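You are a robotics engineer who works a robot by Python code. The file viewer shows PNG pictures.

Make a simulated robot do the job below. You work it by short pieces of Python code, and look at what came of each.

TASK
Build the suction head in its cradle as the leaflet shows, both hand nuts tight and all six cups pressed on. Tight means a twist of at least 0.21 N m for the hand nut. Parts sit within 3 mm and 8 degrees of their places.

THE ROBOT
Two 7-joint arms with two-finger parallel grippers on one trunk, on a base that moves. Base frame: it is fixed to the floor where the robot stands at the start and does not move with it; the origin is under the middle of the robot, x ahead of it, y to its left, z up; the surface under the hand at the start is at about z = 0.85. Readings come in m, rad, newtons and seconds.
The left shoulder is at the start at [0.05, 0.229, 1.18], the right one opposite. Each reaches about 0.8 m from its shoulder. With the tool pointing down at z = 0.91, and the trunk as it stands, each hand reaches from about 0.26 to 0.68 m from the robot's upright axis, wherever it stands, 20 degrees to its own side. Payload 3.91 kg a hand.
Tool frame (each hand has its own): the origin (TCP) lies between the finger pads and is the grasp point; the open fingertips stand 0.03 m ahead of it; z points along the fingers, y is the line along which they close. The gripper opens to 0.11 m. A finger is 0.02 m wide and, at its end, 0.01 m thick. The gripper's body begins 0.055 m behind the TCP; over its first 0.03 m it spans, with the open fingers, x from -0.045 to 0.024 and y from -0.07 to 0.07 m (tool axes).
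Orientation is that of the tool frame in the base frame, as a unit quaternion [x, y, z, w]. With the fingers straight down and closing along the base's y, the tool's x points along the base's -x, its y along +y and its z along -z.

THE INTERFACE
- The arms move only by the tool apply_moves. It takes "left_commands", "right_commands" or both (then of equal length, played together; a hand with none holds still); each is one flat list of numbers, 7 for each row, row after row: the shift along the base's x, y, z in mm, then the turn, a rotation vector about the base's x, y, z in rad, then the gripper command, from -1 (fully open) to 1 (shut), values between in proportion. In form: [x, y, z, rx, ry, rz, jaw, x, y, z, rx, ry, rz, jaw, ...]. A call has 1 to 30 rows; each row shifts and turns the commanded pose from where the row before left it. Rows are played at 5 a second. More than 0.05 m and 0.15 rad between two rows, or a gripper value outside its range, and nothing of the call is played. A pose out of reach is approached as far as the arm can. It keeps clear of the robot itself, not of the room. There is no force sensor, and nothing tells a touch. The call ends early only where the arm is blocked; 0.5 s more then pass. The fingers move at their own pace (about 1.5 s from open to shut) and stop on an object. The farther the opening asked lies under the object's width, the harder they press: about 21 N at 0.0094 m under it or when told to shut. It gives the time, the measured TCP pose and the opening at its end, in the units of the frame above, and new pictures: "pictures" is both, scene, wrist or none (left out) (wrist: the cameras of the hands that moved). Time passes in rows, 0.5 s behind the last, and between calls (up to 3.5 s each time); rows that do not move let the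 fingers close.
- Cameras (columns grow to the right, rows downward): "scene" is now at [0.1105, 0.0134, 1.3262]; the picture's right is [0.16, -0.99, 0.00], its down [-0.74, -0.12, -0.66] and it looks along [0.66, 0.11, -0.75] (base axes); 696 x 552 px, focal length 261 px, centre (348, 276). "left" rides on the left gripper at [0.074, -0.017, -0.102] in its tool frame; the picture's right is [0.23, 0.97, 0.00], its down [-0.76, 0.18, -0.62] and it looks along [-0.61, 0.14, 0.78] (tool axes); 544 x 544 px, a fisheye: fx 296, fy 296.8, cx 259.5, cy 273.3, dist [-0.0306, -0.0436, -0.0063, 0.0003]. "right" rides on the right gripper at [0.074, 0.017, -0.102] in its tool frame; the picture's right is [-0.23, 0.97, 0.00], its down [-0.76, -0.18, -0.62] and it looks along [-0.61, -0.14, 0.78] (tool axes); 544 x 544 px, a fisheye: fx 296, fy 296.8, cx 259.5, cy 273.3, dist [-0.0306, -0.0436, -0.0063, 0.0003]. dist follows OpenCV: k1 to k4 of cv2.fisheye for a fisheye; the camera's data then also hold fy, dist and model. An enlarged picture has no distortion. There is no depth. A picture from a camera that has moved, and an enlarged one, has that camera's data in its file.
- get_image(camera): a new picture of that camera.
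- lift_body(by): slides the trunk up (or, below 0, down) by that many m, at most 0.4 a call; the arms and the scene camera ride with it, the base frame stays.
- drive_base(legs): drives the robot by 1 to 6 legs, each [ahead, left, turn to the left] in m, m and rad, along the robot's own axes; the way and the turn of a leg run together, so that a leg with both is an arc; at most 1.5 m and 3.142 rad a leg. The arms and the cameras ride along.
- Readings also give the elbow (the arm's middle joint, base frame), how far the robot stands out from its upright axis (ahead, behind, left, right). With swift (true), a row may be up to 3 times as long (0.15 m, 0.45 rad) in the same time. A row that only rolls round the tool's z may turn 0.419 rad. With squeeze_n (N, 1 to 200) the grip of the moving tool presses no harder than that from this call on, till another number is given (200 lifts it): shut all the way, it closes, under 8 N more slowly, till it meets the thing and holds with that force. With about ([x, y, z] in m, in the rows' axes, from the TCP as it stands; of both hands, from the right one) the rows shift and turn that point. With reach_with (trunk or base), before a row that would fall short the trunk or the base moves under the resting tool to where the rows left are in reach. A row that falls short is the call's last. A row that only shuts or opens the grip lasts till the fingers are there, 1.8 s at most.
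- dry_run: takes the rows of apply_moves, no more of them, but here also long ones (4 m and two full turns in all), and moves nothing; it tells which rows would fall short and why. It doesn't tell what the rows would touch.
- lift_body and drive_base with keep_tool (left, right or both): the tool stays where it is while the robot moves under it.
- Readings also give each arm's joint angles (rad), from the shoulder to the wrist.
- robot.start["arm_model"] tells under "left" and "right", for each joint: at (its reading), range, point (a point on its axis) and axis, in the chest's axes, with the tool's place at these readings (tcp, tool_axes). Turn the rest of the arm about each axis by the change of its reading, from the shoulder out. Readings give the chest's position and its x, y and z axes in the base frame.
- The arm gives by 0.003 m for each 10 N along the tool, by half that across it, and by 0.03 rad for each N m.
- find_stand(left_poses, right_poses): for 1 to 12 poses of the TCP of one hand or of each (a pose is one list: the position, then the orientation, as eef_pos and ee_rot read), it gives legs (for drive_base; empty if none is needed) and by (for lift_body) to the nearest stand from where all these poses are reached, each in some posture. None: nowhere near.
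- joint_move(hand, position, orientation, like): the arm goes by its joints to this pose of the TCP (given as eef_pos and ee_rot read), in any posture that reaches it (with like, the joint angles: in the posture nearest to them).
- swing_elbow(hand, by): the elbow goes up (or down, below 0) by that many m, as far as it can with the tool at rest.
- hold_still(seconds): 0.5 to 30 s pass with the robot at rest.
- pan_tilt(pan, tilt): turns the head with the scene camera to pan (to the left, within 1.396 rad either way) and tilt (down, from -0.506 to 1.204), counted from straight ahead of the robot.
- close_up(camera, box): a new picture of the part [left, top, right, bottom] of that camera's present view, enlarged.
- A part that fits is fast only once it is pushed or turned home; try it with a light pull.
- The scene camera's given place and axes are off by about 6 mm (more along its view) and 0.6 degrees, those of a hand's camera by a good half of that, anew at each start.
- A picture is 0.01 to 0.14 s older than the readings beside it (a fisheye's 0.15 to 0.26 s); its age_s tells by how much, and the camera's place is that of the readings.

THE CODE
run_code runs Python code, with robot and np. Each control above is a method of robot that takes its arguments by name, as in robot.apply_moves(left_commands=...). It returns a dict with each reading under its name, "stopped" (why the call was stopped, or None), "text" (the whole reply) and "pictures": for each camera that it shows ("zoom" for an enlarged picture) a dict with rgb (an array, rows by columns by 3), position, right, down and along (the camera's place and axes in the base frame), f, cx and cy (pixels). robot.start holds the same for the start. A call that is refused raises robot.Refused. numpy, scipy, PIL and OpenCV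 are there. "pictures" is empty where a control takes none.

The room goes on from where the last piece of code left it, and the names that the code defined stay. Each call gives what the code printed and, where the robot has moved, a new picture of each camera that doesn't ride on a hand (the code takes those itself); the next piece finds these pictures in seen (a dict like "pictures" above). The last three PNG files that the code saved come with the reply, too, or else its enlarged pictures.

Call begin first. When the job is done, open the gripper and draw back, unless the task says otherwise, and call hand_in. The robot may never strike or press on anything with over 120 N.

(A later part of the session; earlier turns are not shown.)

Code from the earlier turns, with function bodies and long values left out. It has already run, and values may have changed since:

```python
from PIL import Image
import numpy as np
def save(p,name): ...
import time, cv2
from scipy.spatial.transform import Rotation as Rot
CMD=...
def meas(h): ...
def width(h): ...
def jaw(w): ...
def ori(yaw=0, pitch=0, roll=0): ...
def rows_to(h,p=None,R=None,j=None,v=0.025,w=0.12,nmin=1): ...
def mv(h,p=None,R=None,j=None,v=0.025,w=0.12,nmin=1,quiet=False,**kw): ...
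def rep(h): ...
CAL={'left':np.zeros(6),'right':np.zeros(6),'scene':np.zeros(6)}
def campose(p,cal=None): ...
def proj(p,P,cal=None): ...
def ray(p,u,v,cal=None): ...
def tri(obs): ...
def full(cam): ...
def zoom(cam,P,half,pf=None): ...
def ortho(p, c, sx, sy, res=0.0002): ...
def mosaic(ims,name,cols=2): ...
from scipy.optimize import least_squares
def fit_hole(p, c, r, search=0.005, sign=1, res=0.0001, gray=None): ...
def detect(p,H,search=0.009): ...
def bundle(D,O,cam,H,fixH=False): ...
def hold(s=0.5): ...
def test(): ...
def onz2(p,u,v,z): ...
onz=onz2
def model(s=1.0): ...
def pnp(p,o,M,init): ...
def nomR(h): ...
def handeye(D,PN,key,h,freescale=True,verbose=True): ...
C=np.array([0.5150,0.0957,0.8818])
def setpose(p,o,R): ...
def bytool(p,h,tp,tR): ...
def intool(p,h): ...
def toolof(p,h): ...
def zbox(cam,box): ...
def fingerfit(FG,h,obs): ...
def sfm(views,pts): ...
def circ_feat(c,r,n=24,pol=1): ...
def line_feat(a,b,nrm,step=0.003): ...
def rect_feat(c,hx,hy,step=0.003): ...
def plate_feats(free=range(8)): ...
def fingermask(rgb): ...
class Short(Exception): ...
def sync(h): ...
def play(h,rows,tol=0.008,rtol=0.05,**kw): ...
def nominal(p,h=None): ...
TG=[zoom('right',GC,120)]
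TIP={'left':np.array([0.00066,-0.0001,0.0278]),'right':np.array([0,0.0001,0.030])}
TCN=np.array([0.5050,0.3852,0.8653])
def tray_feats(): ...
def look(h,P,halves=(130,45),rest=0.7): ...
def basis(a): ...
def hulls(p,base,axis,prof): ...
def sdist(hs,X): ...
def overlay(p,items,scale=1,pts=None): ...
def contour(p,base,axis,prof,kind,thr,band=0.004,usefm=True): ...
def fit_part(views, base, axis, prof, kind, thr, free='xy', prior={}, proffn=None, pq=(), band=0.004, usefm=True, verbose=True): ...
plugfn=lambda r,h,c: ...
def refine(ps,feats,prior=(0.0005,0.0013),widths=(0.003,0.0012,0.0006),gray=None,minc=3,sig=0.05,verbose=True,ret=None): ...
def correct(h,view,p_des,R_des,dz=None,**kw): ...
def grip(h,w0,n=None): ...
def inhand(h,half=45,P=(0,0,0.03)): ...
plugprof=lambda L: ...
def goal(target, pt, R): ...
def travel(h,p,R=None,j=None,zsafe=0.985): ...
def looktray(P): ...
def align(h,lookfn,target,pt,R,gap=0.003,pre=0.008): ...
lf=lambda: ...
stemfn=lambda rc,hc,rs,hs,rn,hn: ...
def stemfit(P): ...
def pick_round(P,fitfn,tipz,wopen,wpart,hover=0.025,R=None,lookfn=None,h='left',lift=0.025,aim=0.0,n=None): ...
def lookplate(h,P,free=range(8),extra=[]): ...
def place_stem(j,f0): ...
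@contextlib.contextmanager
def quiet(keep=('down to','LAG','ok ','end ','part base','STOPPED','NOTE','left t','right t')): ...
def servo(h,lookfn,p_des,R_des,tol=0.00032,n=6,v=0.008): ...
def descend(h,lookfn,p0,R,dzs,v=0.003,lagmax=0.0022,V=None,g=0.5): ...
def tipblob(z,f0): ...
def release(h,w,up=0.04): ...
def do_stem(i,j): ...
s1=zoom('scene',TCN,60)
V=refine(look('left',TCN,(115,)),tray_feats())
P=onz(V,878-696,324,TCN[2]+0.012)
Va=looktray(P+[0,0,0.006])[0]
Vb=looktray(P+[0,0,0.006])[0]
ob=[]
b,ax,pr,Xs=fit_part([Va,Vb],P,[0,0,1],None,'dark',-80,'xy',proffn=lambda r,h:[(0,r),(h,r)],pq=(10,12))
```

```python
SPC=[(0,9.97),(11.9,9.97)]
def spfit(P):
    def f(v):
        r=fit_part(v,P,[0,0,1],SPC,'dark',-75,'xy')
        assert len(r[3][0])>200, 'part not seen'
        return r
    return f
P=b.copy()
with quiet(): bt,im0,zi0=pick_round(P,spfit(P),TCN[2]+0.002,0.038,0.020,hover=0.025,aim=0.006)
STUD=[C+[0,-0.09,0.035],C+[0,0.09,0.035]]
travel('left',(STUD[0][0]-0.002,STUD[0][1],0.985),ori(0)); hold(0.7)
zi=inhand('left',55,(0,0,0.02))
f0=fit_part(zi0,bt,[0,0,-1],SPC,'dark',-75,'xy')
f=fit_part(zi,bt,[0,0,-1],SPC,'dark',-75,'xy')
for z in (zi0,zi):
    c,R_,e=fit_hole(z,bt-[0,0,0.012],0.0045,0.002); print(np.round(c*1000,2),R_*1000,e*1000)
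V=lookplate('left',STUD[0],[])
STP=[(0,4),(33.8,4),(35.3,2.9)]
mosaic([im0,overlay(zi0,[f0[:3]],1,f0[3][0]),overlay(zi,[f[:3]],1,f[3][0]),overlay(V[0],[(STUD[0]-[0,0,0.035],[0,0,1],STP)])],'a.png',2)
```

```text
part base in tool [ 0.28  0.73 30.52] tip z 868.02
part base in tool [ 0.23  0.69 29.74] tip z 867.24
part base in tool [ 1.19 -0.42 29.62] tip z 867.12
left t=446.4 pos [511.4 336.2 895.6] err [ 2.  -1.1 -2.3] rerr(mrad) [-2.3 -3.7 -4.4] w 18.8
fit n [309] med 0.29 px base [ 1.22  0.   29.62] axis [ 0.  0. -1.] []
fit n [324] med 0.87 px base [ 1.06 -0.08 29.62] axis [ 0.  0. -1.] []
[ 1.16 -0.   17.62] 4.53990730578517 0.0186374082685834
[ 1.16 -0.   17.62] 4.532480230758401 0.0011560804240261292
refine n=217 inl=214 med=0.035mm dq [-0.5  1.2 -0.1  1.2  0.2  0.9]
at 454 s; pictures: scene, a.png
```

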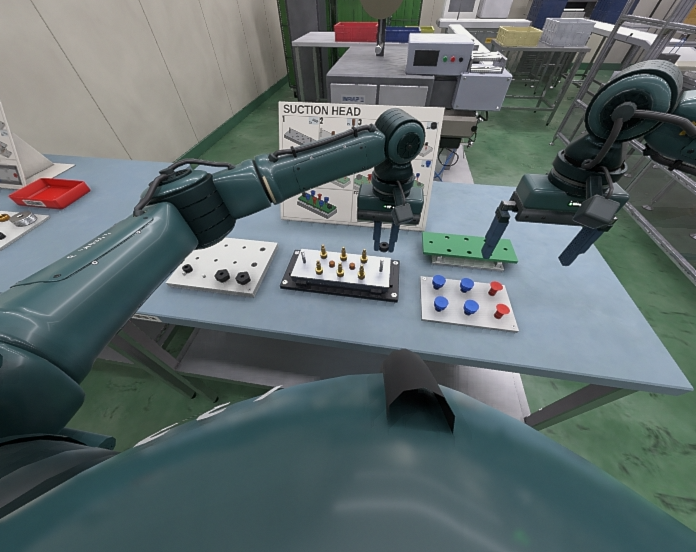

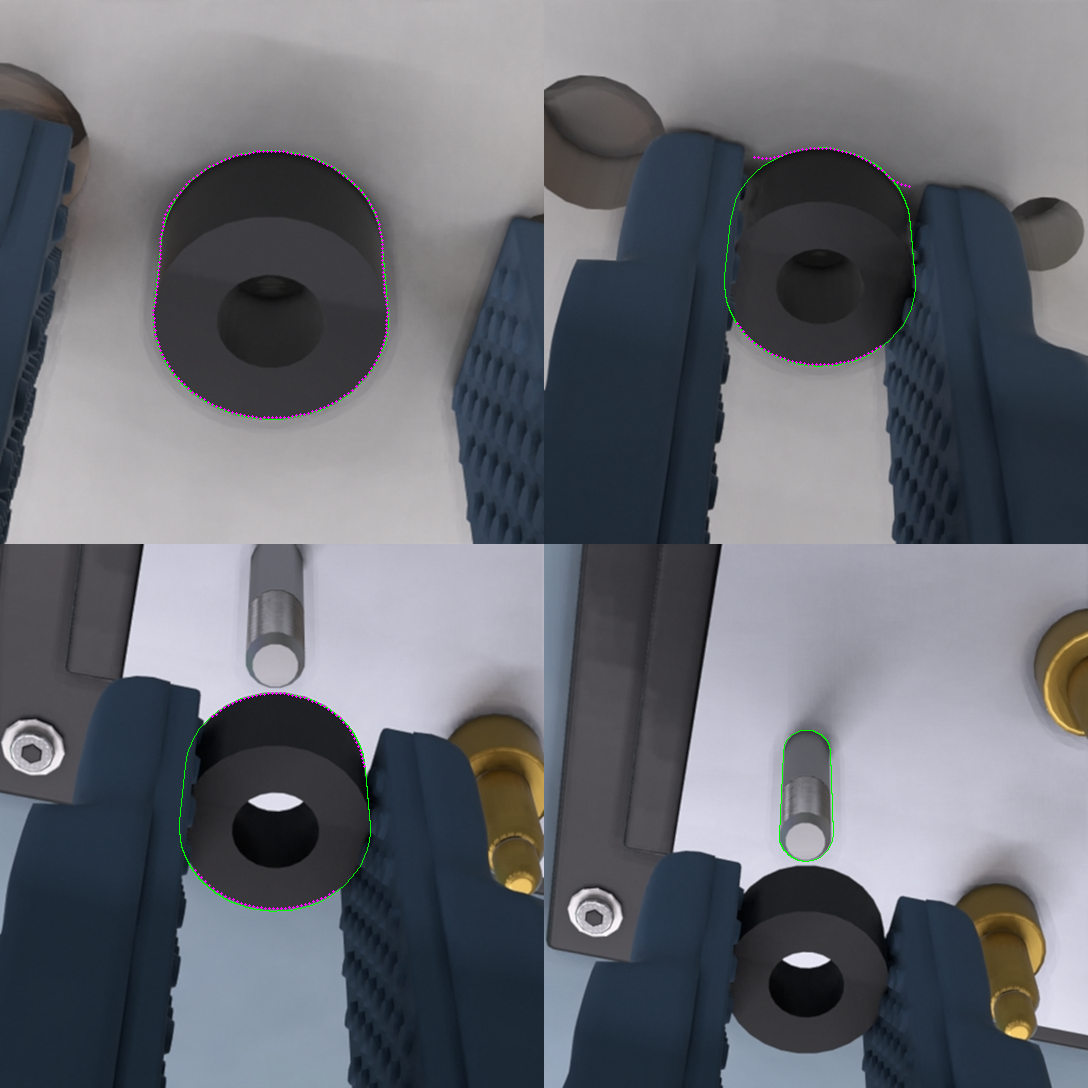

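```python
def place_ring(k,pt):
    lf=lambda:lookplate('left',STUD[k]-[0,0,0.02],[])
    V,p0=align('left',lf,STUD[k],pt,ori(0),gap=0.004,pre=0.009); hov=V[0]
    V,ok=descend('left',lf,p0,ori(0),[0.005,0.004,0.006,0.008,0.008,0.0078],V=V)
    return ok,hov,V[0]
with quiet(): ok,hov,v=place_ring(0,np.array([0.00116,0,0.02962]))
zi=inhand('left',55,(0,0,0.02))
mosaic([hov,overlay(zi,[f0[:3]]),zoom('scene',STUD[0]-[0,0,0.02],25)],'a.png',3)
```

```text
ok  [-0.21  0.14 -0.57] [-0.   0.3  1.8]
  down to [516.37   5.73 945.25] err [ 0.21  0.03 -0.17] [ 0.6 -0.2 -2.4] w 0.0188
  down to [516.53   5.74 941.47] err [0.37 0.04 0.05] [ 0.6 -0.9 -2.9] w 0.0188
  down to [515.75   6.14 934.92] err [-0.41  0.44 -0.5 ] [ 1.2 -1.8 -3.1] w 0.0188
  down to [516.7    6.15 931.34] err [0.54 0.45 3.92] [ 0.2 -1.3 -2.1] w 0.0188
  LAG
at 465 s; pictures: scene
```

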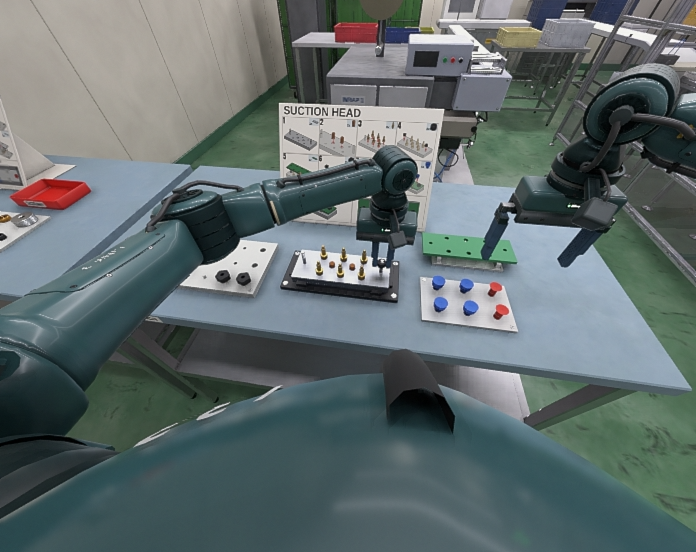

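```python
def mosaic(ims,name,cols=2):
    ims=[i['rgb'] if isinstance(i,dict) else i for i in ims]
    ims=[cv2.resize(i,(int(i.shape[1]*544/i.shape[0]),544),interpolation=cv2.INTER_AREA) if i.shape[0]==552 else i for i in ims]
    rows=[ims[i:i+cols] for i in range(0,len(ims),cols)]
    W=max(sum(i.shape[1] for i in r) for r in rows); H=sum(max(i.shape[0] for i in r) for r in rows)
    M=np.zeros((H,W,3),np.uint8); y=0
    for r in rows:
        x=0
        for i in r: M[y:y+i.shape[0],x:x+i.shape[1]]=i; x+=i.shape[1]
        y+=max(i.shape[0] for i in r)
    if max(W,H)>1800: s=1800/max(W,H); M=cv2.resize(M,None,fx=s,fy=s,interpolation=cv2.INTER_AREA)
    Image.fromarray(M).save(name)
rep('left')
mosaic([hov,overlay(zi,[f0[:3]]),zoom('scene',STUD[0]-[0,0,0.02],25)],'a.png',3)
```

```text
left t=465.0 pos [515.8   7.1 931.7] err [1.4 1.2 0.8] rerr(mrad) [ 0.7 -1.6 -3.1] w 18.8
at 465 s; pictures: a.png
```

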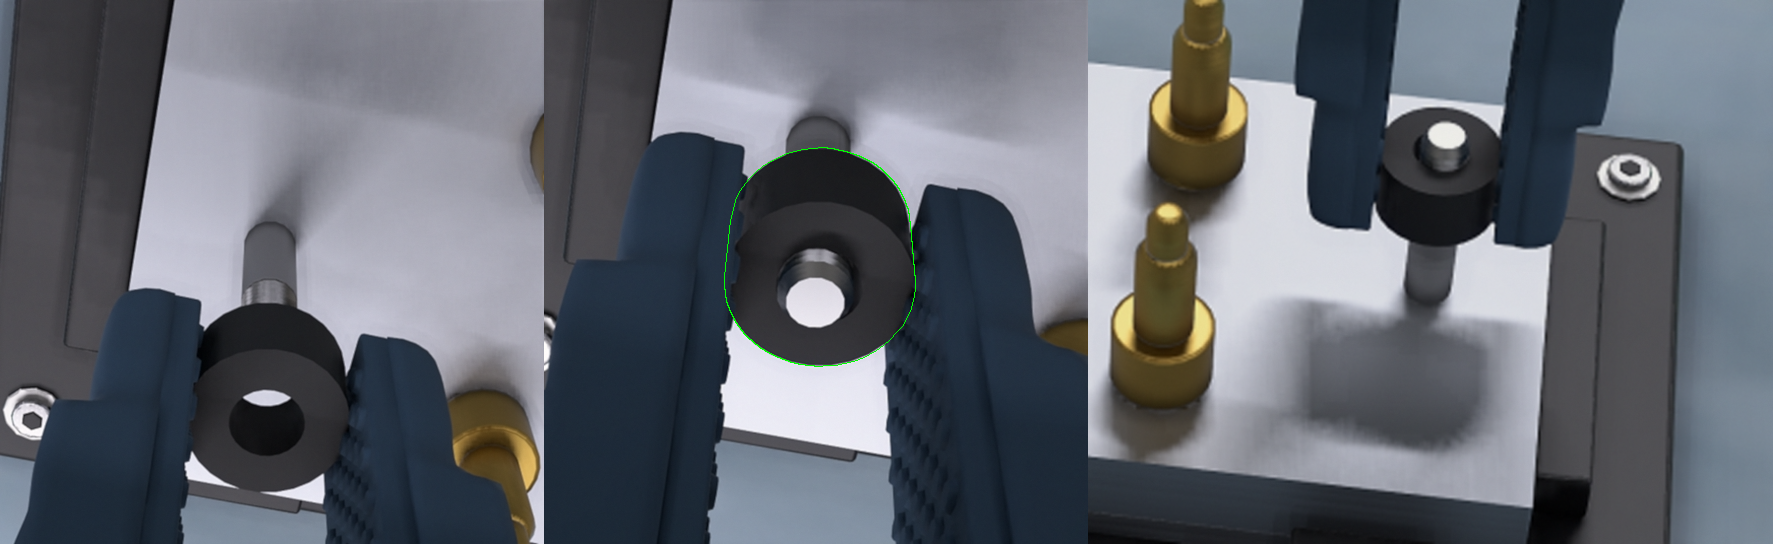

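```python
pt=np.array([0.00116,0,0.02962]); k=0
lf=lambda:lookplate('left',STUD[k]-[0,0,0.02],[])
mv('left',CMD['left']['p']+[0,0,0.0055],v=0.003)
p0=goal(STUD[k]+[0,0,-0.0135],pt,ori(0))
with quiet():
    V=servo('left',lf,p0,ori(0),tol=0.00025)
    V,ok=descend('left',lf,p0,ori(0),[0.003,0.003,0.005,0.005,0.0053],V=V)
zi=inhand('left',55,(0,0,0.02))
mosaic([overlay(zi,[f0[:3]]),zoom('scene',STUD[0]-[0,0,0.02],25)],'a.png',3)
```

```text
left t=465.9 pos [516.4   5.  932.8] err [ 2.  -0.9 -3.6] rerr(mrad) [ 0.7 -1.6 -1.1] w 18.8
  ok  [-0.08  0.04  0.71] [-1.8  1.3  2.5]
  down to [516.16   5.63 930.35] err [-0.   -0.07  0.43] [ 0.4 -0.9 -2.8] w 0.0188
  down to [516.2    5.67 927.18] err [ 0.04 -0.03  0.26] [ 0.6  0.2 -2.5] w 0.0188
  down to [515.5    5.69 922.02] err [-0.66 -0.01  0.1 ] [-0.2 -0.3 -2.7] w 0.0188
  down to [515.64   5.32 916.66] err [-0.52 -0.38 -0.26] [-0.2 -1.6 -2.7] w 0.0188
  down to [516.58   6.14 911.99] err [0.42 0.44 0.37] [-0.7 -0.6 -2.3] w 0.0188
at 481 s; pictures: scene, a.png
```

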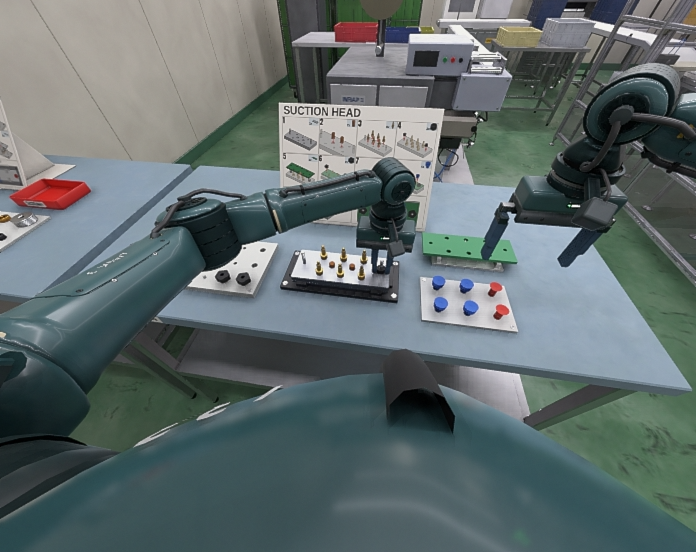

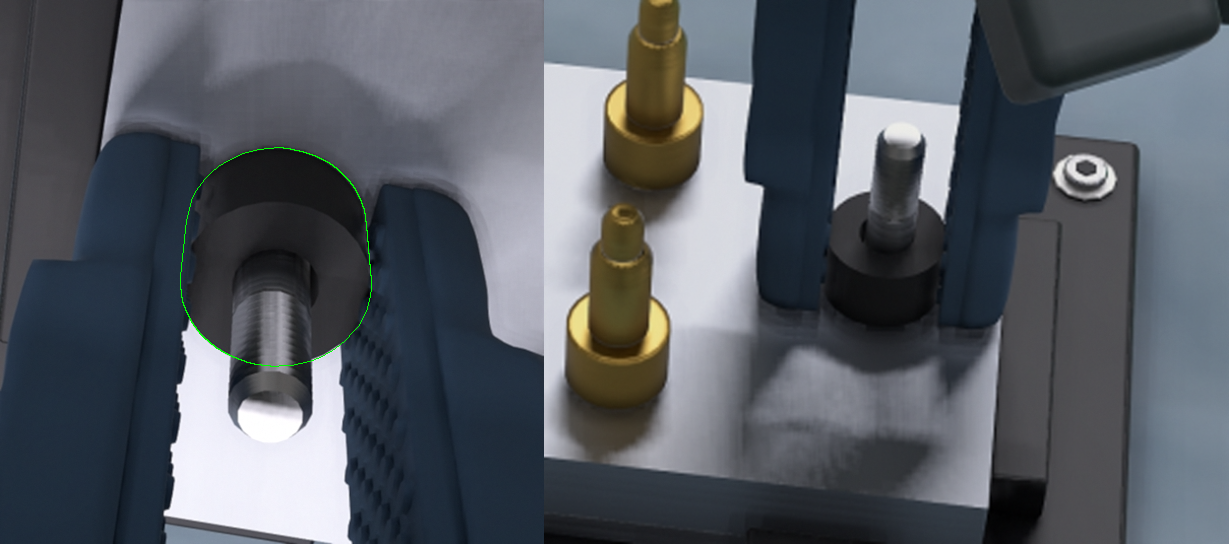

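```python
release('left',0.034,0.05)
P=np.array([0.4636,0.4589,TCN[2]])
with quiet(): bt,im0,zi0=pick_round(P,spfit(P),TCN[2]+0.002,0.038,0.020,hover=0.025,aim=0.006)
travel('left',(STUD[1][0]-0.002,STUD[1][1],0.985),ori(0)); hold(0.7)
zi=inhand('left',55,(0,0,0.02))
f0=fit_part(zi0,bt,[0,0,-1],SPC,'dark',-75,'xy')
f=fit_part(zi,bt,[0,0,-1],SPC,'dark',-75,'xy')
for z in (zi0,zi):
    c,R_,e=fit_hole(z,bt-[0,0,0.012],0.0045,0.002); print(np.round(c*1000,2),R_*1000,e*1000)
V=lookplate('left',STUD[1],[])
mosaic([im0,overlay(zi,[f[:3]],1,f[3][0]),overlay(V[0],[(STUD[1]-[0,0,0.035],[0,0,1],STP)])],'a.png',3)
```

```text
part base in tool [ 0.33  0.19 30.24] tip z 867.74
left t=495.9 pos [462.9 459.3 896.7] err [ 2.8 -0.  -3.5] rerr(mrad) [-2.7 -3.5 -6. ] w 18.8
fit n [280] med 0.23 px base [ 0.38  0.04 30.24] axis [ 0.  0. -1.] []
fit n [309] med 0.89 px base [ 0.25  0.1  30.24] axis [ 0.  0. -1.] []
[ 0.28  0.   18.24] 4.534641912736556 0.0011160834559508005
[ 0.27  0.01 18.24] 4.536617828720648 0.0007717809383862574
refine n=245 inl=219 med=0.046mm dq [-0.4  0.5  0.2 -1.5  2.3  2.9]
at 503 s; pictures: scene, a.png
```

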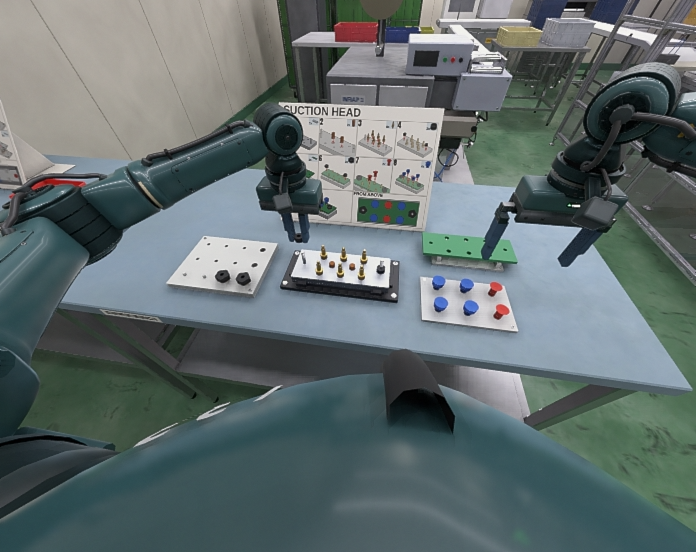

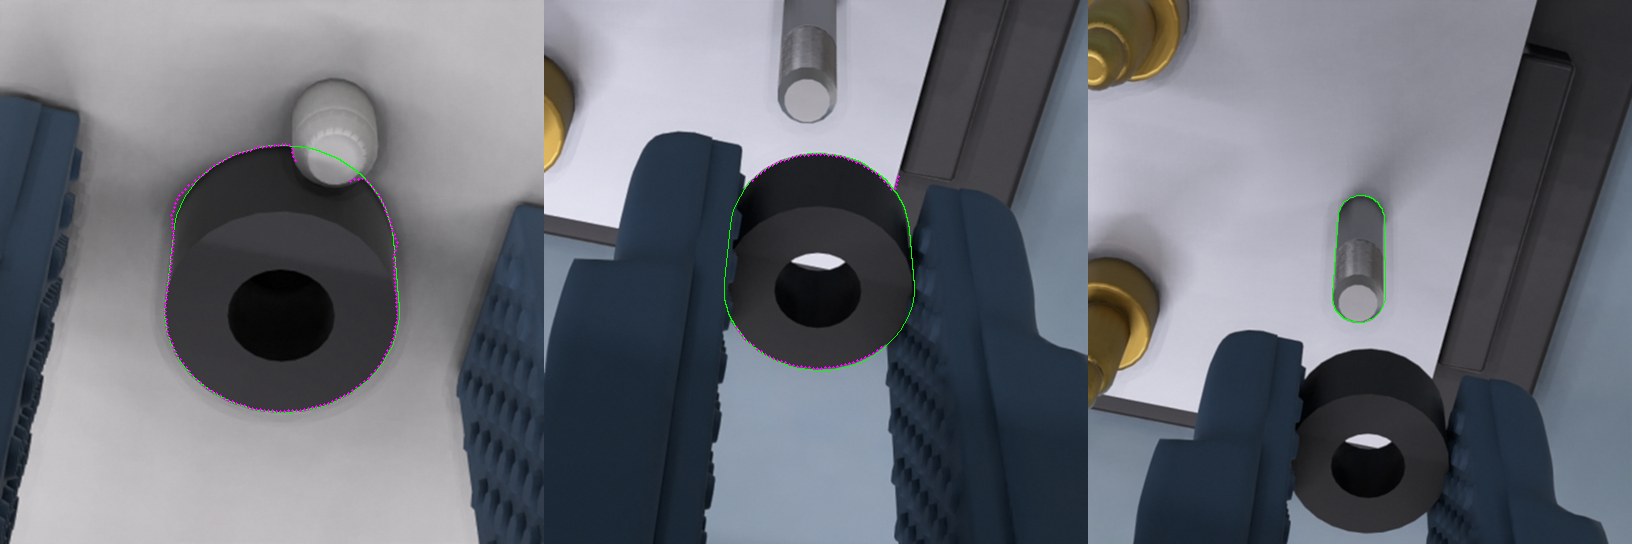

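```python
pt=np.array([0.0003,0,0.03024]); k=1
lf=lambda:lookplate('left',STUD[k]-[0,0,0.02],[])
with quiet():
    V,p0=align('left',lf,STUD[k],pt,ori(0),gap=0.004,pre=0.009)
    V,ok=descend('left',lf,p0,ori(0),[0.005,0.005,0.007],V=V)
    if ok:
        p0=goal(STUD[k]+[0,0,-0.013],pt,ori(0))
        V=servo('left',lf,p0,ori(0),tol=0.00025)
        V,ok=descend('left',lf,p0,ori(0),[0.0035,0.003,0.005,0.005,0.0053],V=V)
zi=inhand('left',55,(0,0,0.02))
if ok: release('left',0.034,0.05); travel('left',(0.47,0.36,1.02),ori(0),jaw(0.06))
mosaic([overlay(zi,[f0[:3]]),zoom('scene',C+[0,0,0.01],55)],'a.png',3)
```

```text
ok  [ 0.07  0.23 -0.58] [ 1.4 -0.3  0.1]
  down to [515.2  185.62 945.98] err [-0.1  -0.08 -0.06] [-2.1  0.2 -0.5] w 0.0188
  down to [515.21 185.64 941.33] err [-0.09 -0.06  0.29] [-2.6 -0.2 -0.4] w 0.0188
  down to [515.08 185.69 933.71] err [-0.22 -0.01 -0.33] [-1.4  0.1 -0.5] w 0.0188
  ok  [ 0.17 -0.04  0.21] [1.5 0.3 0.3]
  down to [515.13 185.77 930.83] err [-0.17  0.07  0.29] [-0.9  0.3 -0.2] w 0.0188
  down to [515.94 185.9  927.28] err [ 0.64  0.2  -0.26] [-2.  -0.5 -0.4] w 0.0188
  down to [515.05 185.54 922.84] err [-0.25 -0.16  0.3 ] [-1.4  0.2 -0.3] w 0.0188
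  down to [514.93 185.68 916.9 ] err [-0.37 -0.02 -0.64] [-2.1  0.5 -0.6] w 0.0188
  down to [514.96 185.71 912.48] err [-0.34  0.01  0.24] [-1.8  0.5 -0.7] w 0.0188
at 528 s; pictures: scene, a.png
```

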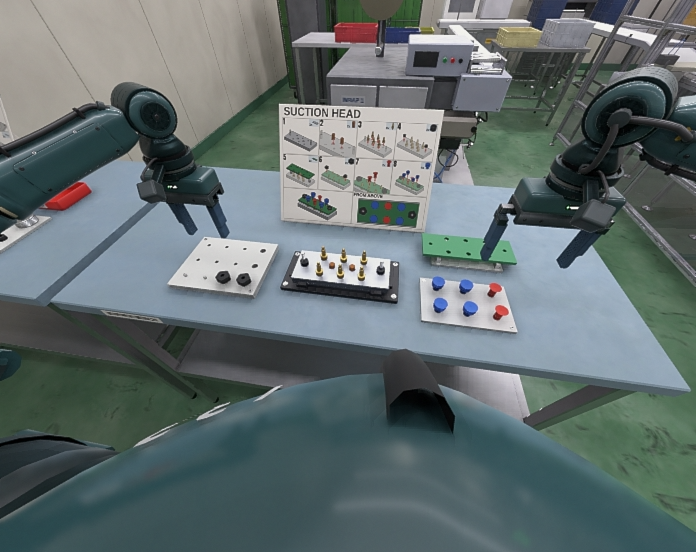

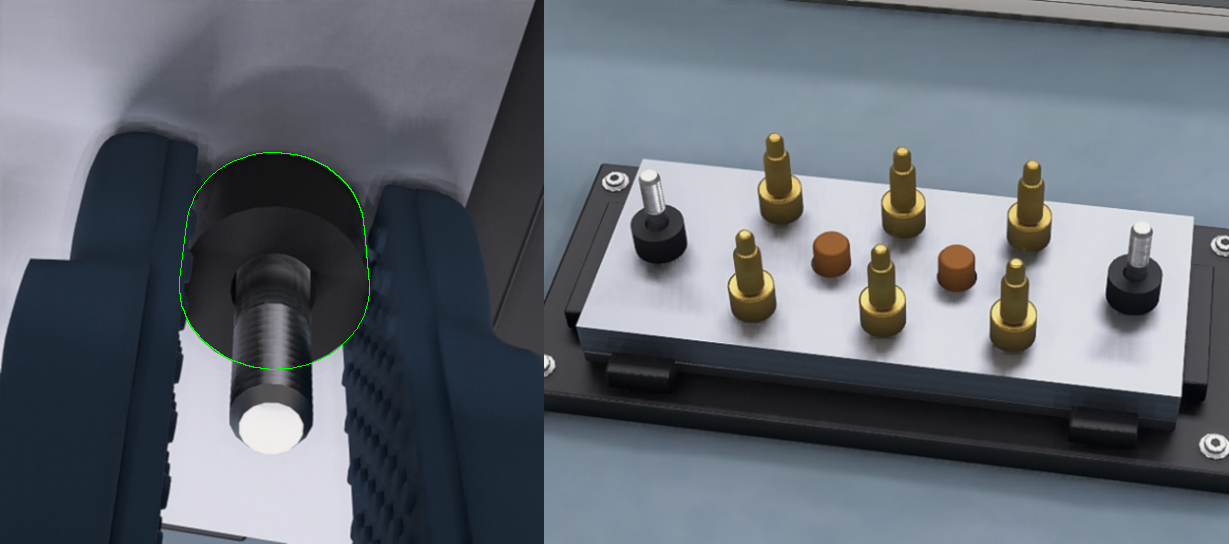

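```python
GV=[nominal(p) for p in TG]
a=[(229,177),(192,284),(285,269),(205,371),(288,360),(216,440),(290,431),(257,487)]
b_=[(414,302),(331,273),(339,360),(241,294),(258,377),(156,314),(181,392),(102,370)]
GH=[]
for u,v in zip(a,b_):
    X,e=tri([(GV[0],*u),(GV[1],*v)]); GH.append(X); print(np.round(X*1000,1),e)
for u,v in zip([(139,139),(314,105),(207,513),(311,503)],[(457,211),None,(43,312),(97,430)]):
    print('corner',np.round(onz(GV[0],*u,np.mean(GH,0)[2])*1000,1))
GH=np.array(GH); GC=GH.mean(0)
for v in GV:
    for j in (0,1,2,7):
        c,R_,e=fit_hole(v,[*GH[j,:2],GC[2]],0.005,0.003); print(j,np.round(c*1000,1),round(R_*1000,2),round(e*1000,3))
mosaic([ortho(GV[0],GC,0.13,0.25,0.0004)[0],ortho(GV[1],GC,0.13,0.25,0.0004)[0],zoom('scene',GC,55)],'a.png',2)
```

```text
[ 634.8 -113.   879.8] [np.float64(0.52), np.float64(0.52)]
[ 609.7 -155.2  880.1] [np.float64(0.37), np.float64(0.37)]
[ 659.8 -155.1  879.7] [np.float64(0.45), np.float64(0.45)]
[ 609.6 -202.9  880.3] [np.float64(0.39), np.float64(0.39)]
[ 659.8 -203.1  880.1] [np.float64(0.38), np.float64(0.38)]
[ 609.9 -250.7  879.8] [np.float64(0.37), np.float64(0.37)]
[ 659.9 -251.1  878.9] [np.float64(0.42), np.float64(0.42)]
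[ 634.5 -292.4  880.6] [np.float64(0.32), np.float64(0.32)]
corner [595.4 -93.5 879.9]
corner [674.2 -93.3 879.9]
corner [ 594.4 -311.7  879.9]
corner [ 673.6 -312.5  879.9]
0 [ 634.4 -112.8  879.9] 4.6 0.024
1 [ 609.5 -154.7  879.9] 5.81 0.027
2 [ 659.4 -154.7  879.9] 5.82 0.047
7 [ 634.2 -292.2  879.9] 4.63 0.064
0 [ 635.2 -113.4  879.9] 4.68 0.028
1 [ 610.2 -155.3  879.9] 5.81 0.029
2 [ 660.  -155.4  879.9] 5.86 0.046
7 [ 634.9 -293.1  879.9] 4.7 0.044
0 [ 635.  -113.5  879.9] 4.67 0.049
1 [ 610.1 -155.4  879.9] 5.8 0.033
2 [ 659.9 -155.5  879.9] 5.78 0.043
7 [ 634.9 -293.1  879.9] 4.71 0.03
at 528 s; pictures: a.png
```

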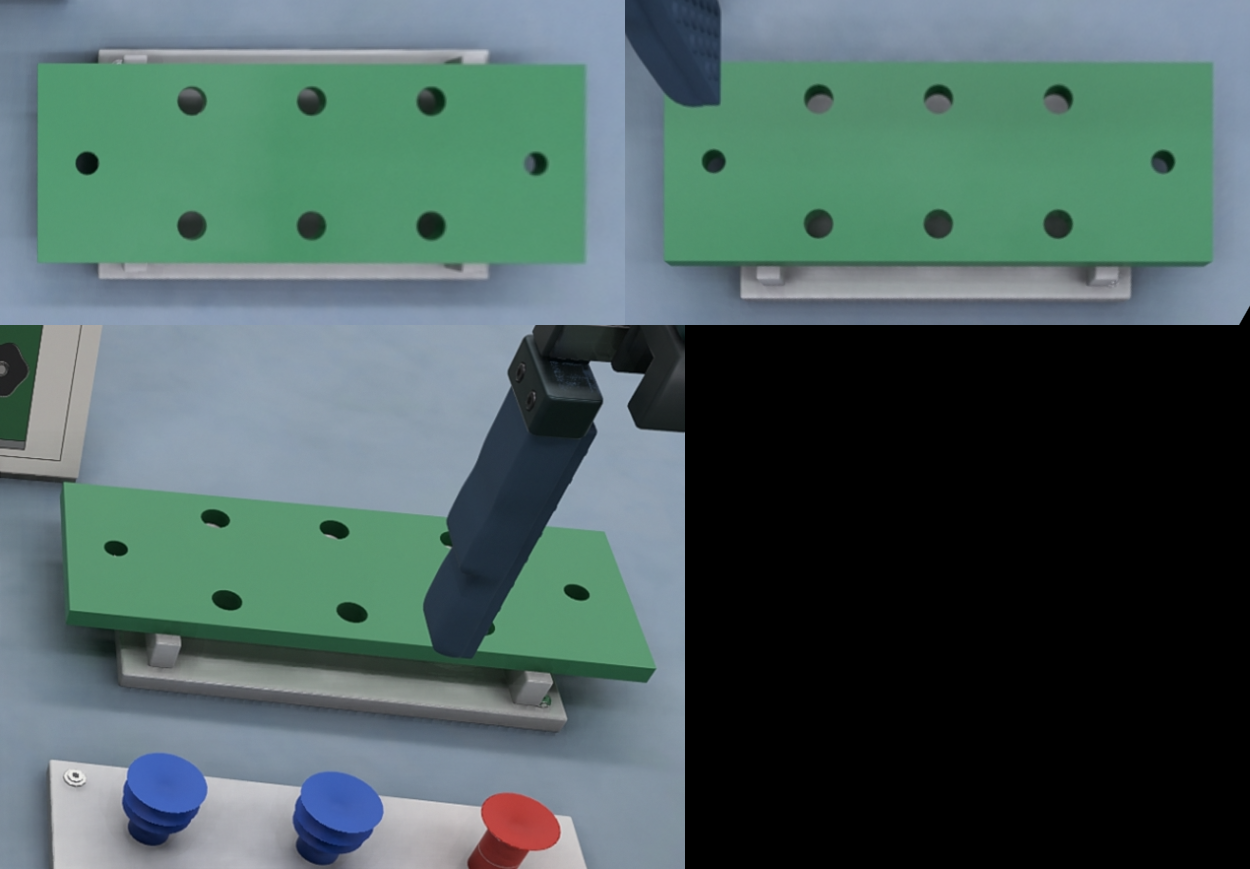

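```python
z=zoom('scene',C+[0,0,0.01],62); save(z,'a.png')
im=z['rgb'].copy()
print([np.round(proj(z,C+[sx*0.045,sy*0.11,0]),1) for sx in(-1,1) for sy in (1,-1)])
def dry(h,way):
    c=dict(CMD[h]); rows=[]; p,R=c['p'],c['R']
    for pp,RR in way:
        rows+=list((np.array(pp)-p)*1000)+list((RR*R.inv()).as_rotvec())+[c['j']]; p,R=np.array(pp),RR
    print(robot.dry_run(**{h+'_commands':[float(x) for x in rows]})['text'])
dry('right',[((0.635,-0.203,1.0),ori(-90)),((0.635,-0.203,0.897),ori(-90)),((0.635,-0.203,0.99),ori(-90)),((0.515,-0.1,0.99),ori(-90)),((0.515,0.096,0.99),ori(-90)),((0.515,0.096,0.915),ori(-90))])
```

```text
[array([ 61.5, 342.2]), array([608.1, 412. ]), array([123.9, 190.7]), array([621.5, 248.1])]
every row is in reach
at 528 s; pictures: scene, a.png
```

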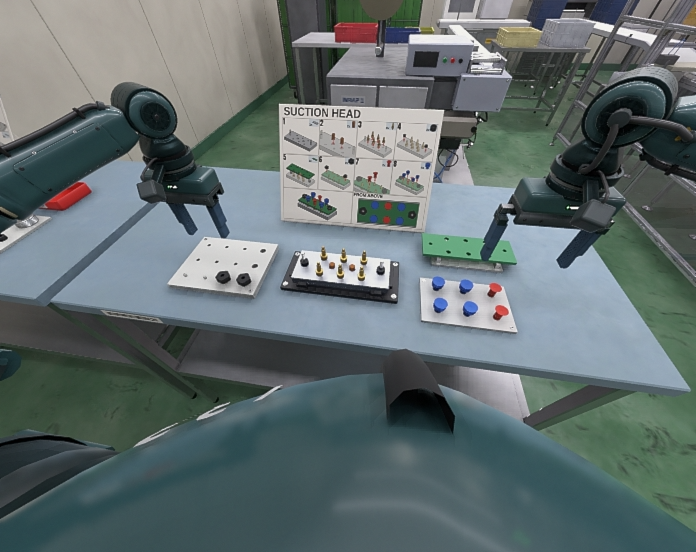

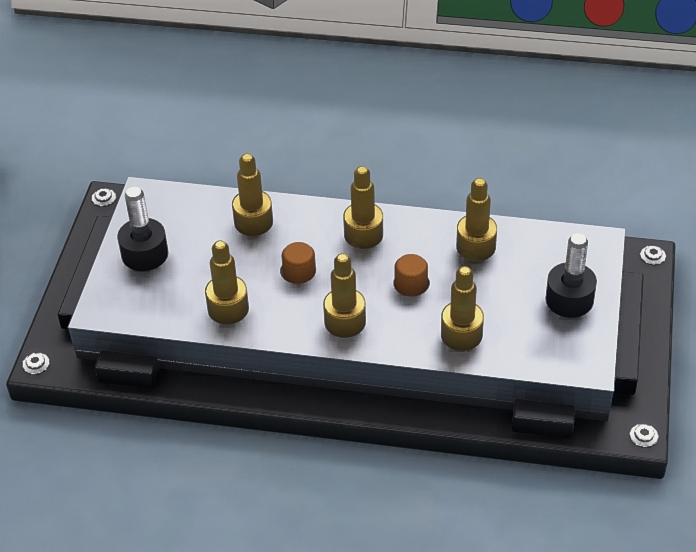

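```python
W3=np.array([C+[sx*0.045,sy*0.11,0] for sx in(-1,1) for sy in (1,-1)]); U=np.array([(70,328),(612,392),(128,178),(625,229)])
s=least_squares(lambda q:np.r_[(proj(z,W3,q)-U).ravel()/0.7,q[:3]/0.006,q[3:]/0.01],np.zeros(6),x_scale=0.001); CAL['scene']=s.x; print(s.x*1000,s.fun)
GM=np.array([[0,90,0],[-25,48,0],[25,48,0],[-25,0,0],[25,0,0],[-25,-48,0],[25,-48,0],[0,-90,0]])/1000
def green_feats(c=np.zeros(3),holes=range(8)):
    return rect_feat(c,0.040,0.110)+[circ_feat(c+GM[j],0.0046 if j in (0,7) else 0.0058) for j in holes]
greeng=lambda a:(a[...,1]-a[...,0])*2
def scene_views(pts):
    pf=full('scene'); o,Rm=campose(pf)
    return [setpose(zoom('scene',P,hf,pf),o,Rot.from_matrix(Rm)) for P,hf in pts]
SV=refine(scene_views([(C,62),(TCN,62)]),plate_feats([])+tray_feats(),prior=(0.005,0.01),widths=(0.005,0.002,0.001))
o0,Rm0=campose(z,np.zeros(6)); o1,Rm1=campose(SV[0])
CAL['scene']=np.r_[Rm0.T@(o1-o0),Rot.from_matrix(Rm0.T@Rm1).as_rotvec()]; print(CAL['scene']*1000)
def objpose(views,feats,c0,R0_=None,prior=(0.002,0.01),**kw):
    # pose of an object whose feats are given in its own frame; views are posed in the world
    R0_=R0_ or Rot.identity(); single=isinstance(views,dict); views=[views] if single else views
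    o,Rm=campose(views[0]); Rc=Rot.from_matrix(Rm)
    loc=[setpose(v,R0_.inv().apply(o-c0),R0_.inv()*Rc) for v in views]
    r=refine(loc,feats,prior=prior,**kw); r=r if isinstance(r,dict) else r[0]
    o2,Rm2=campose(r); Ro=Rc*Rot.from_matrix(Rm2).inv()
    return o-Ro.apply(o2),Ro
RG=ori(-90)
mv('right',(0.633,-0.203,0.97),RG,j=-1)
V=look('right',GC,((GC+[0,0.06,0],100),(GC,100)))
gc,gR=objpose(V,green_feats(),GC,gray=greeng); print(np.round(gc*1000,2),np.round(gR.as_rotvec()*1000,1))
correct('right',V[0],goal(gc+[0,0,0.01],TIP['right'],gR*RG),gR*RG,v=0.01)
V=look('right',GC,((GC+[0,0.075,0],100),(GC,110)))
gc,gR=objpose(V,green_feats(),GC,gray=greeng); print(np.round(gc*1000,2),np.round(gR.as_rotvec()*1000,1))
tp,tR=toolof(V[0],'right'); print(tR.inv().apply(gc-tp)*1000)
mosaic(V+[zoom('scene',GC,55)],'a.png',3)
```

```text
[-0.84436953  2.10822883 -4.0476271  -8.08553784 -2.08481692 10.37308217] [-1.20287663  0.53895811  0.83200038 -0.3727771   1.39102086 -0.62244027 -0.9915777   0.45835568 -0.14072825  0.35137147 -0.67460452 -0.80855378 -0.20848169
  1.03730822]
refine n=436 inl=347 med=0.051mm dq [-0.1 -0.6 -6.7  0.6 -6.8  0.6]
[-0.25389967  6.71592341  0.78595883 -1.2880143  -2.154465    9.63001087]
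right t=531.1 pos [ 632.  -202.9  969.7] err [-1.   0.1 -0.3] rerr(mrad) [ 4.2 -1.4 -0. ] w 110.2
refine n=466 inl=363 med=0.059mm dq [ 0.1  0.1  0.7 -1.4  2.3  1.3]
[ 635.02 -202.76  879.08] [ 1.4 -2.3 -1.3]
  tool [ 632.56 -202.74  970.28] corr [  2.29  -0.06 -51.21] [-2.7 -0.4 -5.7]
refine n=549 inl=346 med=0.091mm dq [ 0.6  0.2  0.2 -1.2  2.5  0.3]
[ 634.49 -203.    879.65] [ 1.2 -2.5 -0.3]
[ 0.99466407 -0.15370429 39.15858379]
at 534 s; pictures: scene, a.png
```

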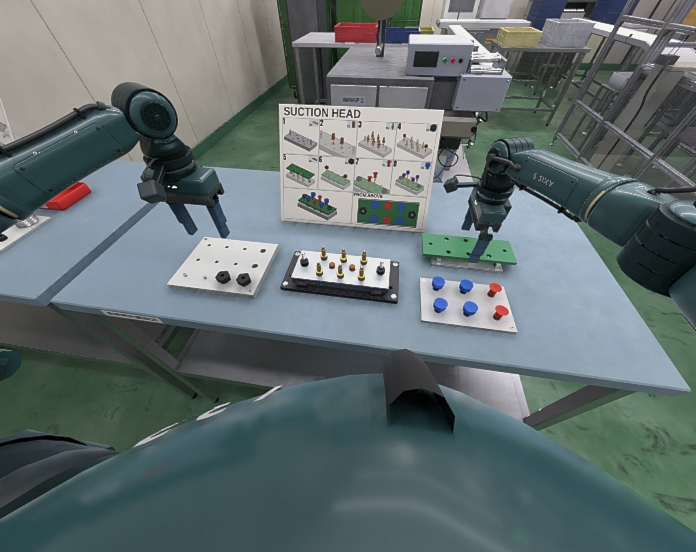

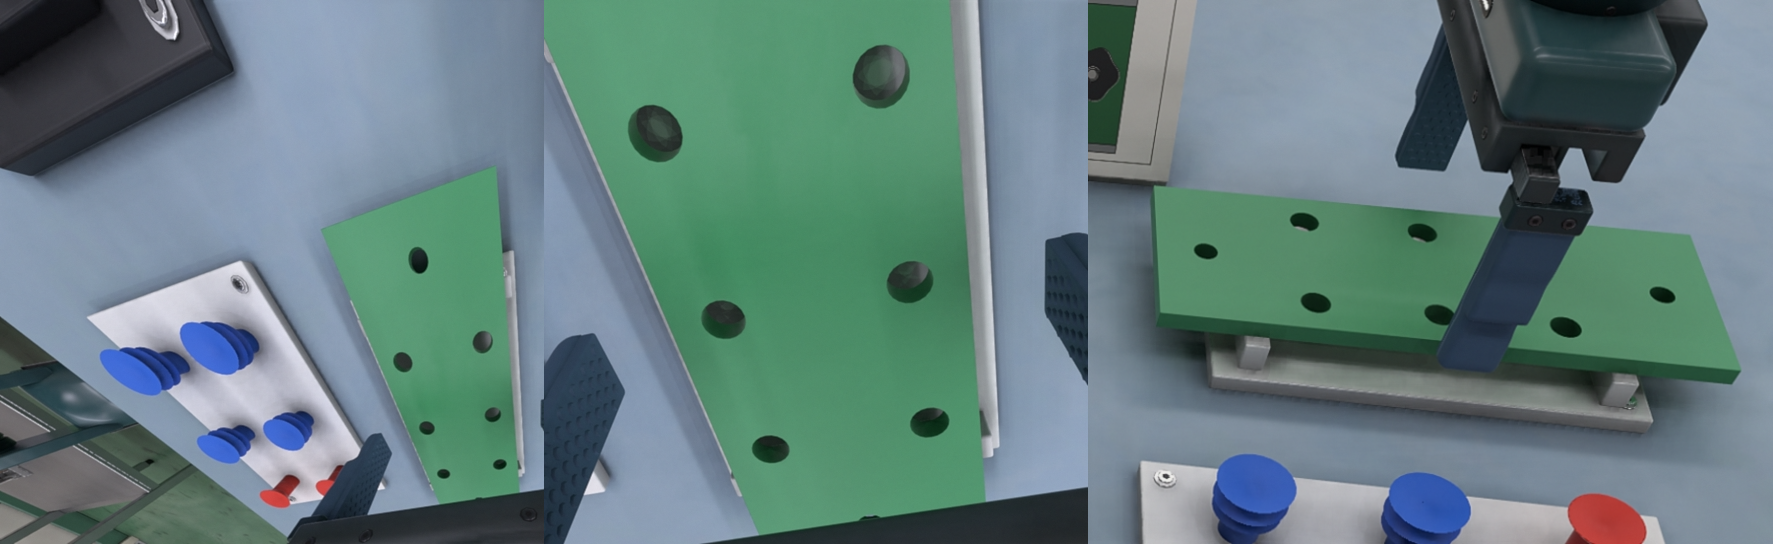

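```python
def greenlook():
    V=look('right',GC,((GC+[0,0.06,0],75),(GC,100)))
    gc,gR=objpose(V,green_feats(),GC,gray=greeng); tp,tR=toolof(V[0],'right'); print('green in tool',np.round(tR.inv().apply(gc-tp)*1000,2),np.round((tR.inv()*gR*RG).as_rotvec()*1000,1))
    return V,gc,gR
correct('right',V[0],goal(gc-[0,0,0.012],TIP['right'],gR*RG),gR*RG,v=0.006)
V,gc,gR=greenlook()
correct('right',V[0],goal(gc-[0,0,0.012],TIP['right'],gR*RG),gR*RG,v=0.006,j=jaw(0.09))
V,gc,gR=greenlook()
grip('right',0.081)
def green_inhand(c0=np.array([0,0,0.018])):
    hold(0.7); pf=intool(full('right'),'right')
    Vs=[intool(zoom('right',np.array(P),hf,pf),'right') for P,hf in (((0.06,0,0.018),75),((0,0,0.018),100))]
    c,R=objpose(Vs,green_feats(),c0,RG.inv(),gray=greeng,prior=(0.003,0.02))
    print('in hand',np.round(c*1000,2),np.round((R*RG).as_rotvec()*1000,1)); return c,R,Vs
gt,gtR,Vs=green_inhand()
mv('right',CMD['right']['p']+[0,0,0.02],v=0.004)
gt,gtR,Vs=green_inhand()
mv('right',CMD['right']['p']+[0,0,0.07],v=0.012)
gt,gtR,Vs=green_inhand()
mosaic(Vs,'a.png',2)
```

```text
tool [ 634.56 -204.17  918.8 ] corr [ -0.24   1.13 -21.15] [-3.3 -0.  -5.5]
refine n=239 inl=214 med=0.045mm dq [ 0.3  1.   1.7  0.9 -0.4  1.9]
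green in tool [-1.42 -0.64 18.07] [-1.6  1.6 -0.1]
  tool [ 634.92 -202.55  896.42] corr [-0.77 -1.44 -0.06] [ 1.6 -1.6  0.1]
refine n=235 inl=212 med=0.046mm dq [-0.4  0.3  0.5 -0.7 -0.5  2.9]
green in tool [ 0.53  0.05 18.16] [-2.7  1.6 -5.8]
right t=540.4 pos [ 634.6 -204.6  897.3] err [ 0.3 -1.2 -0.3] rerr(mrad) [1.7 4.9 2.6] w 79.8
refine n=221 inl=202 med=0.049mm dq [ 0.6 -0.5 -0.  -1.6  2.  -5.7]
in hand [ 0.56  0.03 18.15] [-2.   1.6 -5.7]
right t=542.6 pos [ 633.6 -205.2  917.8] err [-0.7 -1.8  0.2] rerr(mrad) [3.1 6.3 2.6] w 79.8
refine n=214 inl=174 med=0.055mm dq [ 0.3 -0.4  0.2 -1.6 -0.9 -5.4]
in hand [ 0.5   0.05 18.27] [ 0.9  1.6 -5.4]
right t=544.8 pos [ 635.2 -204.8  987.1] err [ 0.9 -1.4 -0.5] rerr(mrad) [3.1 6.3 2.6] w 79.8
refine n=253 inl=206 med=0.054mm dq [ 0.7 -0.3 -0.1 -3.   2.4 -5.7]
in hand [ 0.53  0.01 18.17] [-2.4  3.  -5.7]
at 545 s; pictures: scene, a.png
```

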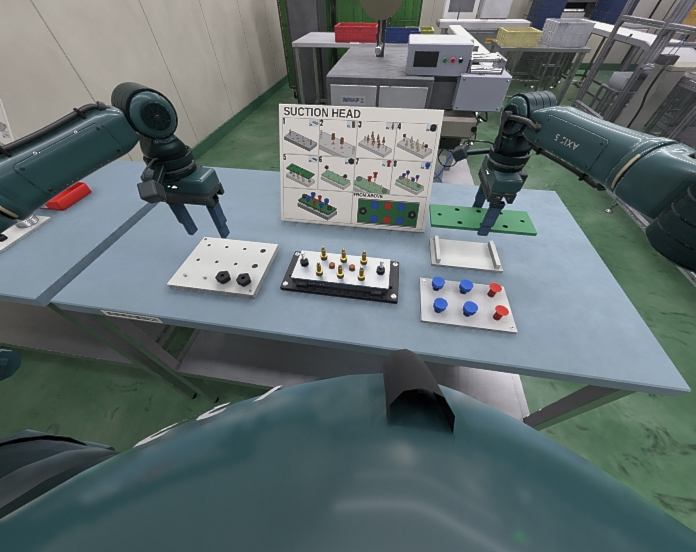

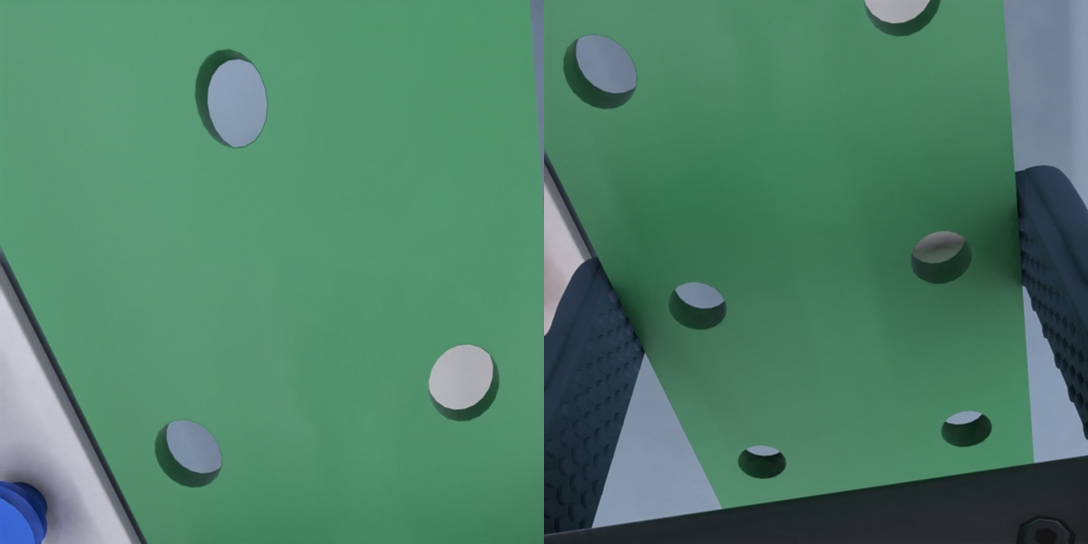

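```python
mv('right',(0.515,-0.203,0.987),v=0.015); mv('right',(0.515,0.0957,0.987),v=0.02)
mv('left',(0.41,0.29,0.99),ori(-55),j=-1)
mv('right',(0.515,0.0957,0.958),v=0.008)
gt,gtR,Vs=green_inhand()
def green_guess():
    tp,tR=meas('right'); return tp+tR.apply(gt),tR*gtR
def base_feats(xmax):
    return [line_feat(C+[-0.045,-0.11,0],C+[-0.045,0.11,0],[1,0,0],0.002),line_feat(C+[-0.045,-0.11,0],C+[xmax,-0.11,0],[0,1,0],0.001),line_feat(C+[-0.045,0.11,0],C+[xmax,0.11,0],[0,-1,0],0.001)]
def observe(rest=0.7):
    hold(rest); g0,gR0=green_guess(); out=[]
    SV=refine(scene_views([(C+[0,0.06,0.02],38),(C+[0,-0.06,0.02],38),(TCN,62)]),base_feats(-0.02)+tray_feats(),prior=(0.002,0.003))
    out.append(objpose(SV[:2],green_feats(),g0,gR0,prior=(0.01,0.02),gray=greeng))
    LV=refine(look('left',C,((C+[0,0.07,0.02],75),(C+[0,-0.05,0.02],55)),rest=0),base_feats(-0.02)+[line_feat(C+[-0.02,0.11,0],C+[0.04,0.11,0],[0,-1,0],0.002)],prior=(0.001,0.002))
    out.append(objpose(LV,green_feats(),g0,gR0,prior=(0.01,0.02),gray=greeng))
    for n,(c,R) in zip(('scene','left','reading'),out+[(g0,gR0)]): print(' obs',n,np.round((c-C)*1000,2),np.round(R.as_rotvec()*1000,1))
    return out,SV,LV
out,SV,LV=observe()
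mosaic(SV[:2]+LV,'a.png',2)
```

```text
right t=547.4 pos [ 514.8 -204.4  988. ] err [-0.2 -1.4  1. ] rerr(mrad) [1.7 4.9 2.6] w 79.8
right t=550.9 pos [515.2  95.4 987.8] err [ 0.2 -0.3  0.8] rerr(mrad) [0.2 3.5 2.6] w 79.8
left t=552.9 pos [414.1 287.  986.6] err [ 4.1 -3.  -3.4] rerr(mrad) [ 1.8 -0.9 -3.2] w 110.0
right t=554.1 pos [517.5  93.8 958.1] err [ 2.5 -1.9  0.1] rerr(mrad) [1.7 4.9 2.6] w 79.8
refine n=269 inl=210 med=0.058mm dq [ 1.1 -0.4 -0.2 -2.1  5.3 -5.8]
in hand [ 0.58  0.03 18.08] [-5.3  2.1 -5.8]
refine n=302 inl=244 med=0.048mm dq [ 0.3 -0.4 -0.   0.7  0.4  0.1]
refine n=316 inl=284 med=0.029mm dq [-2.2  3.3  2.7 -2.4 -0.6 -5.2]
refine n=76 inl=68 med=0.036mm dq [-0.4  1.  -0.8  0.6 -0.4 -0.1]
numpy/_core/fromnumeric.py:3860: RuntimeWarning: Mean of empty slice.
  return _methods._mean(a, axis=axis, dtype=dtype,
numpy/_core/_methods.py:144: RuntimeWarning: invalid value encountered in scalar divide
  ret = ret.dtype.type(ret / rcount)
refine n=0 inl=0 med=nanmm dq [ 0.  0. -0.  0.  0. -0.]
 obs scene [ 4.29 -1.98 55.58] [ 1.6 -2.   2.6]
 obs left [ 2.68 -1.68 58.32] [-0.8 -2.5 -2.7]
 obs reading [ 2.68 -1.68 58.32] [-0.8 -2.5 -2.7]
at 556 s; pictures: scene, a.png
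```

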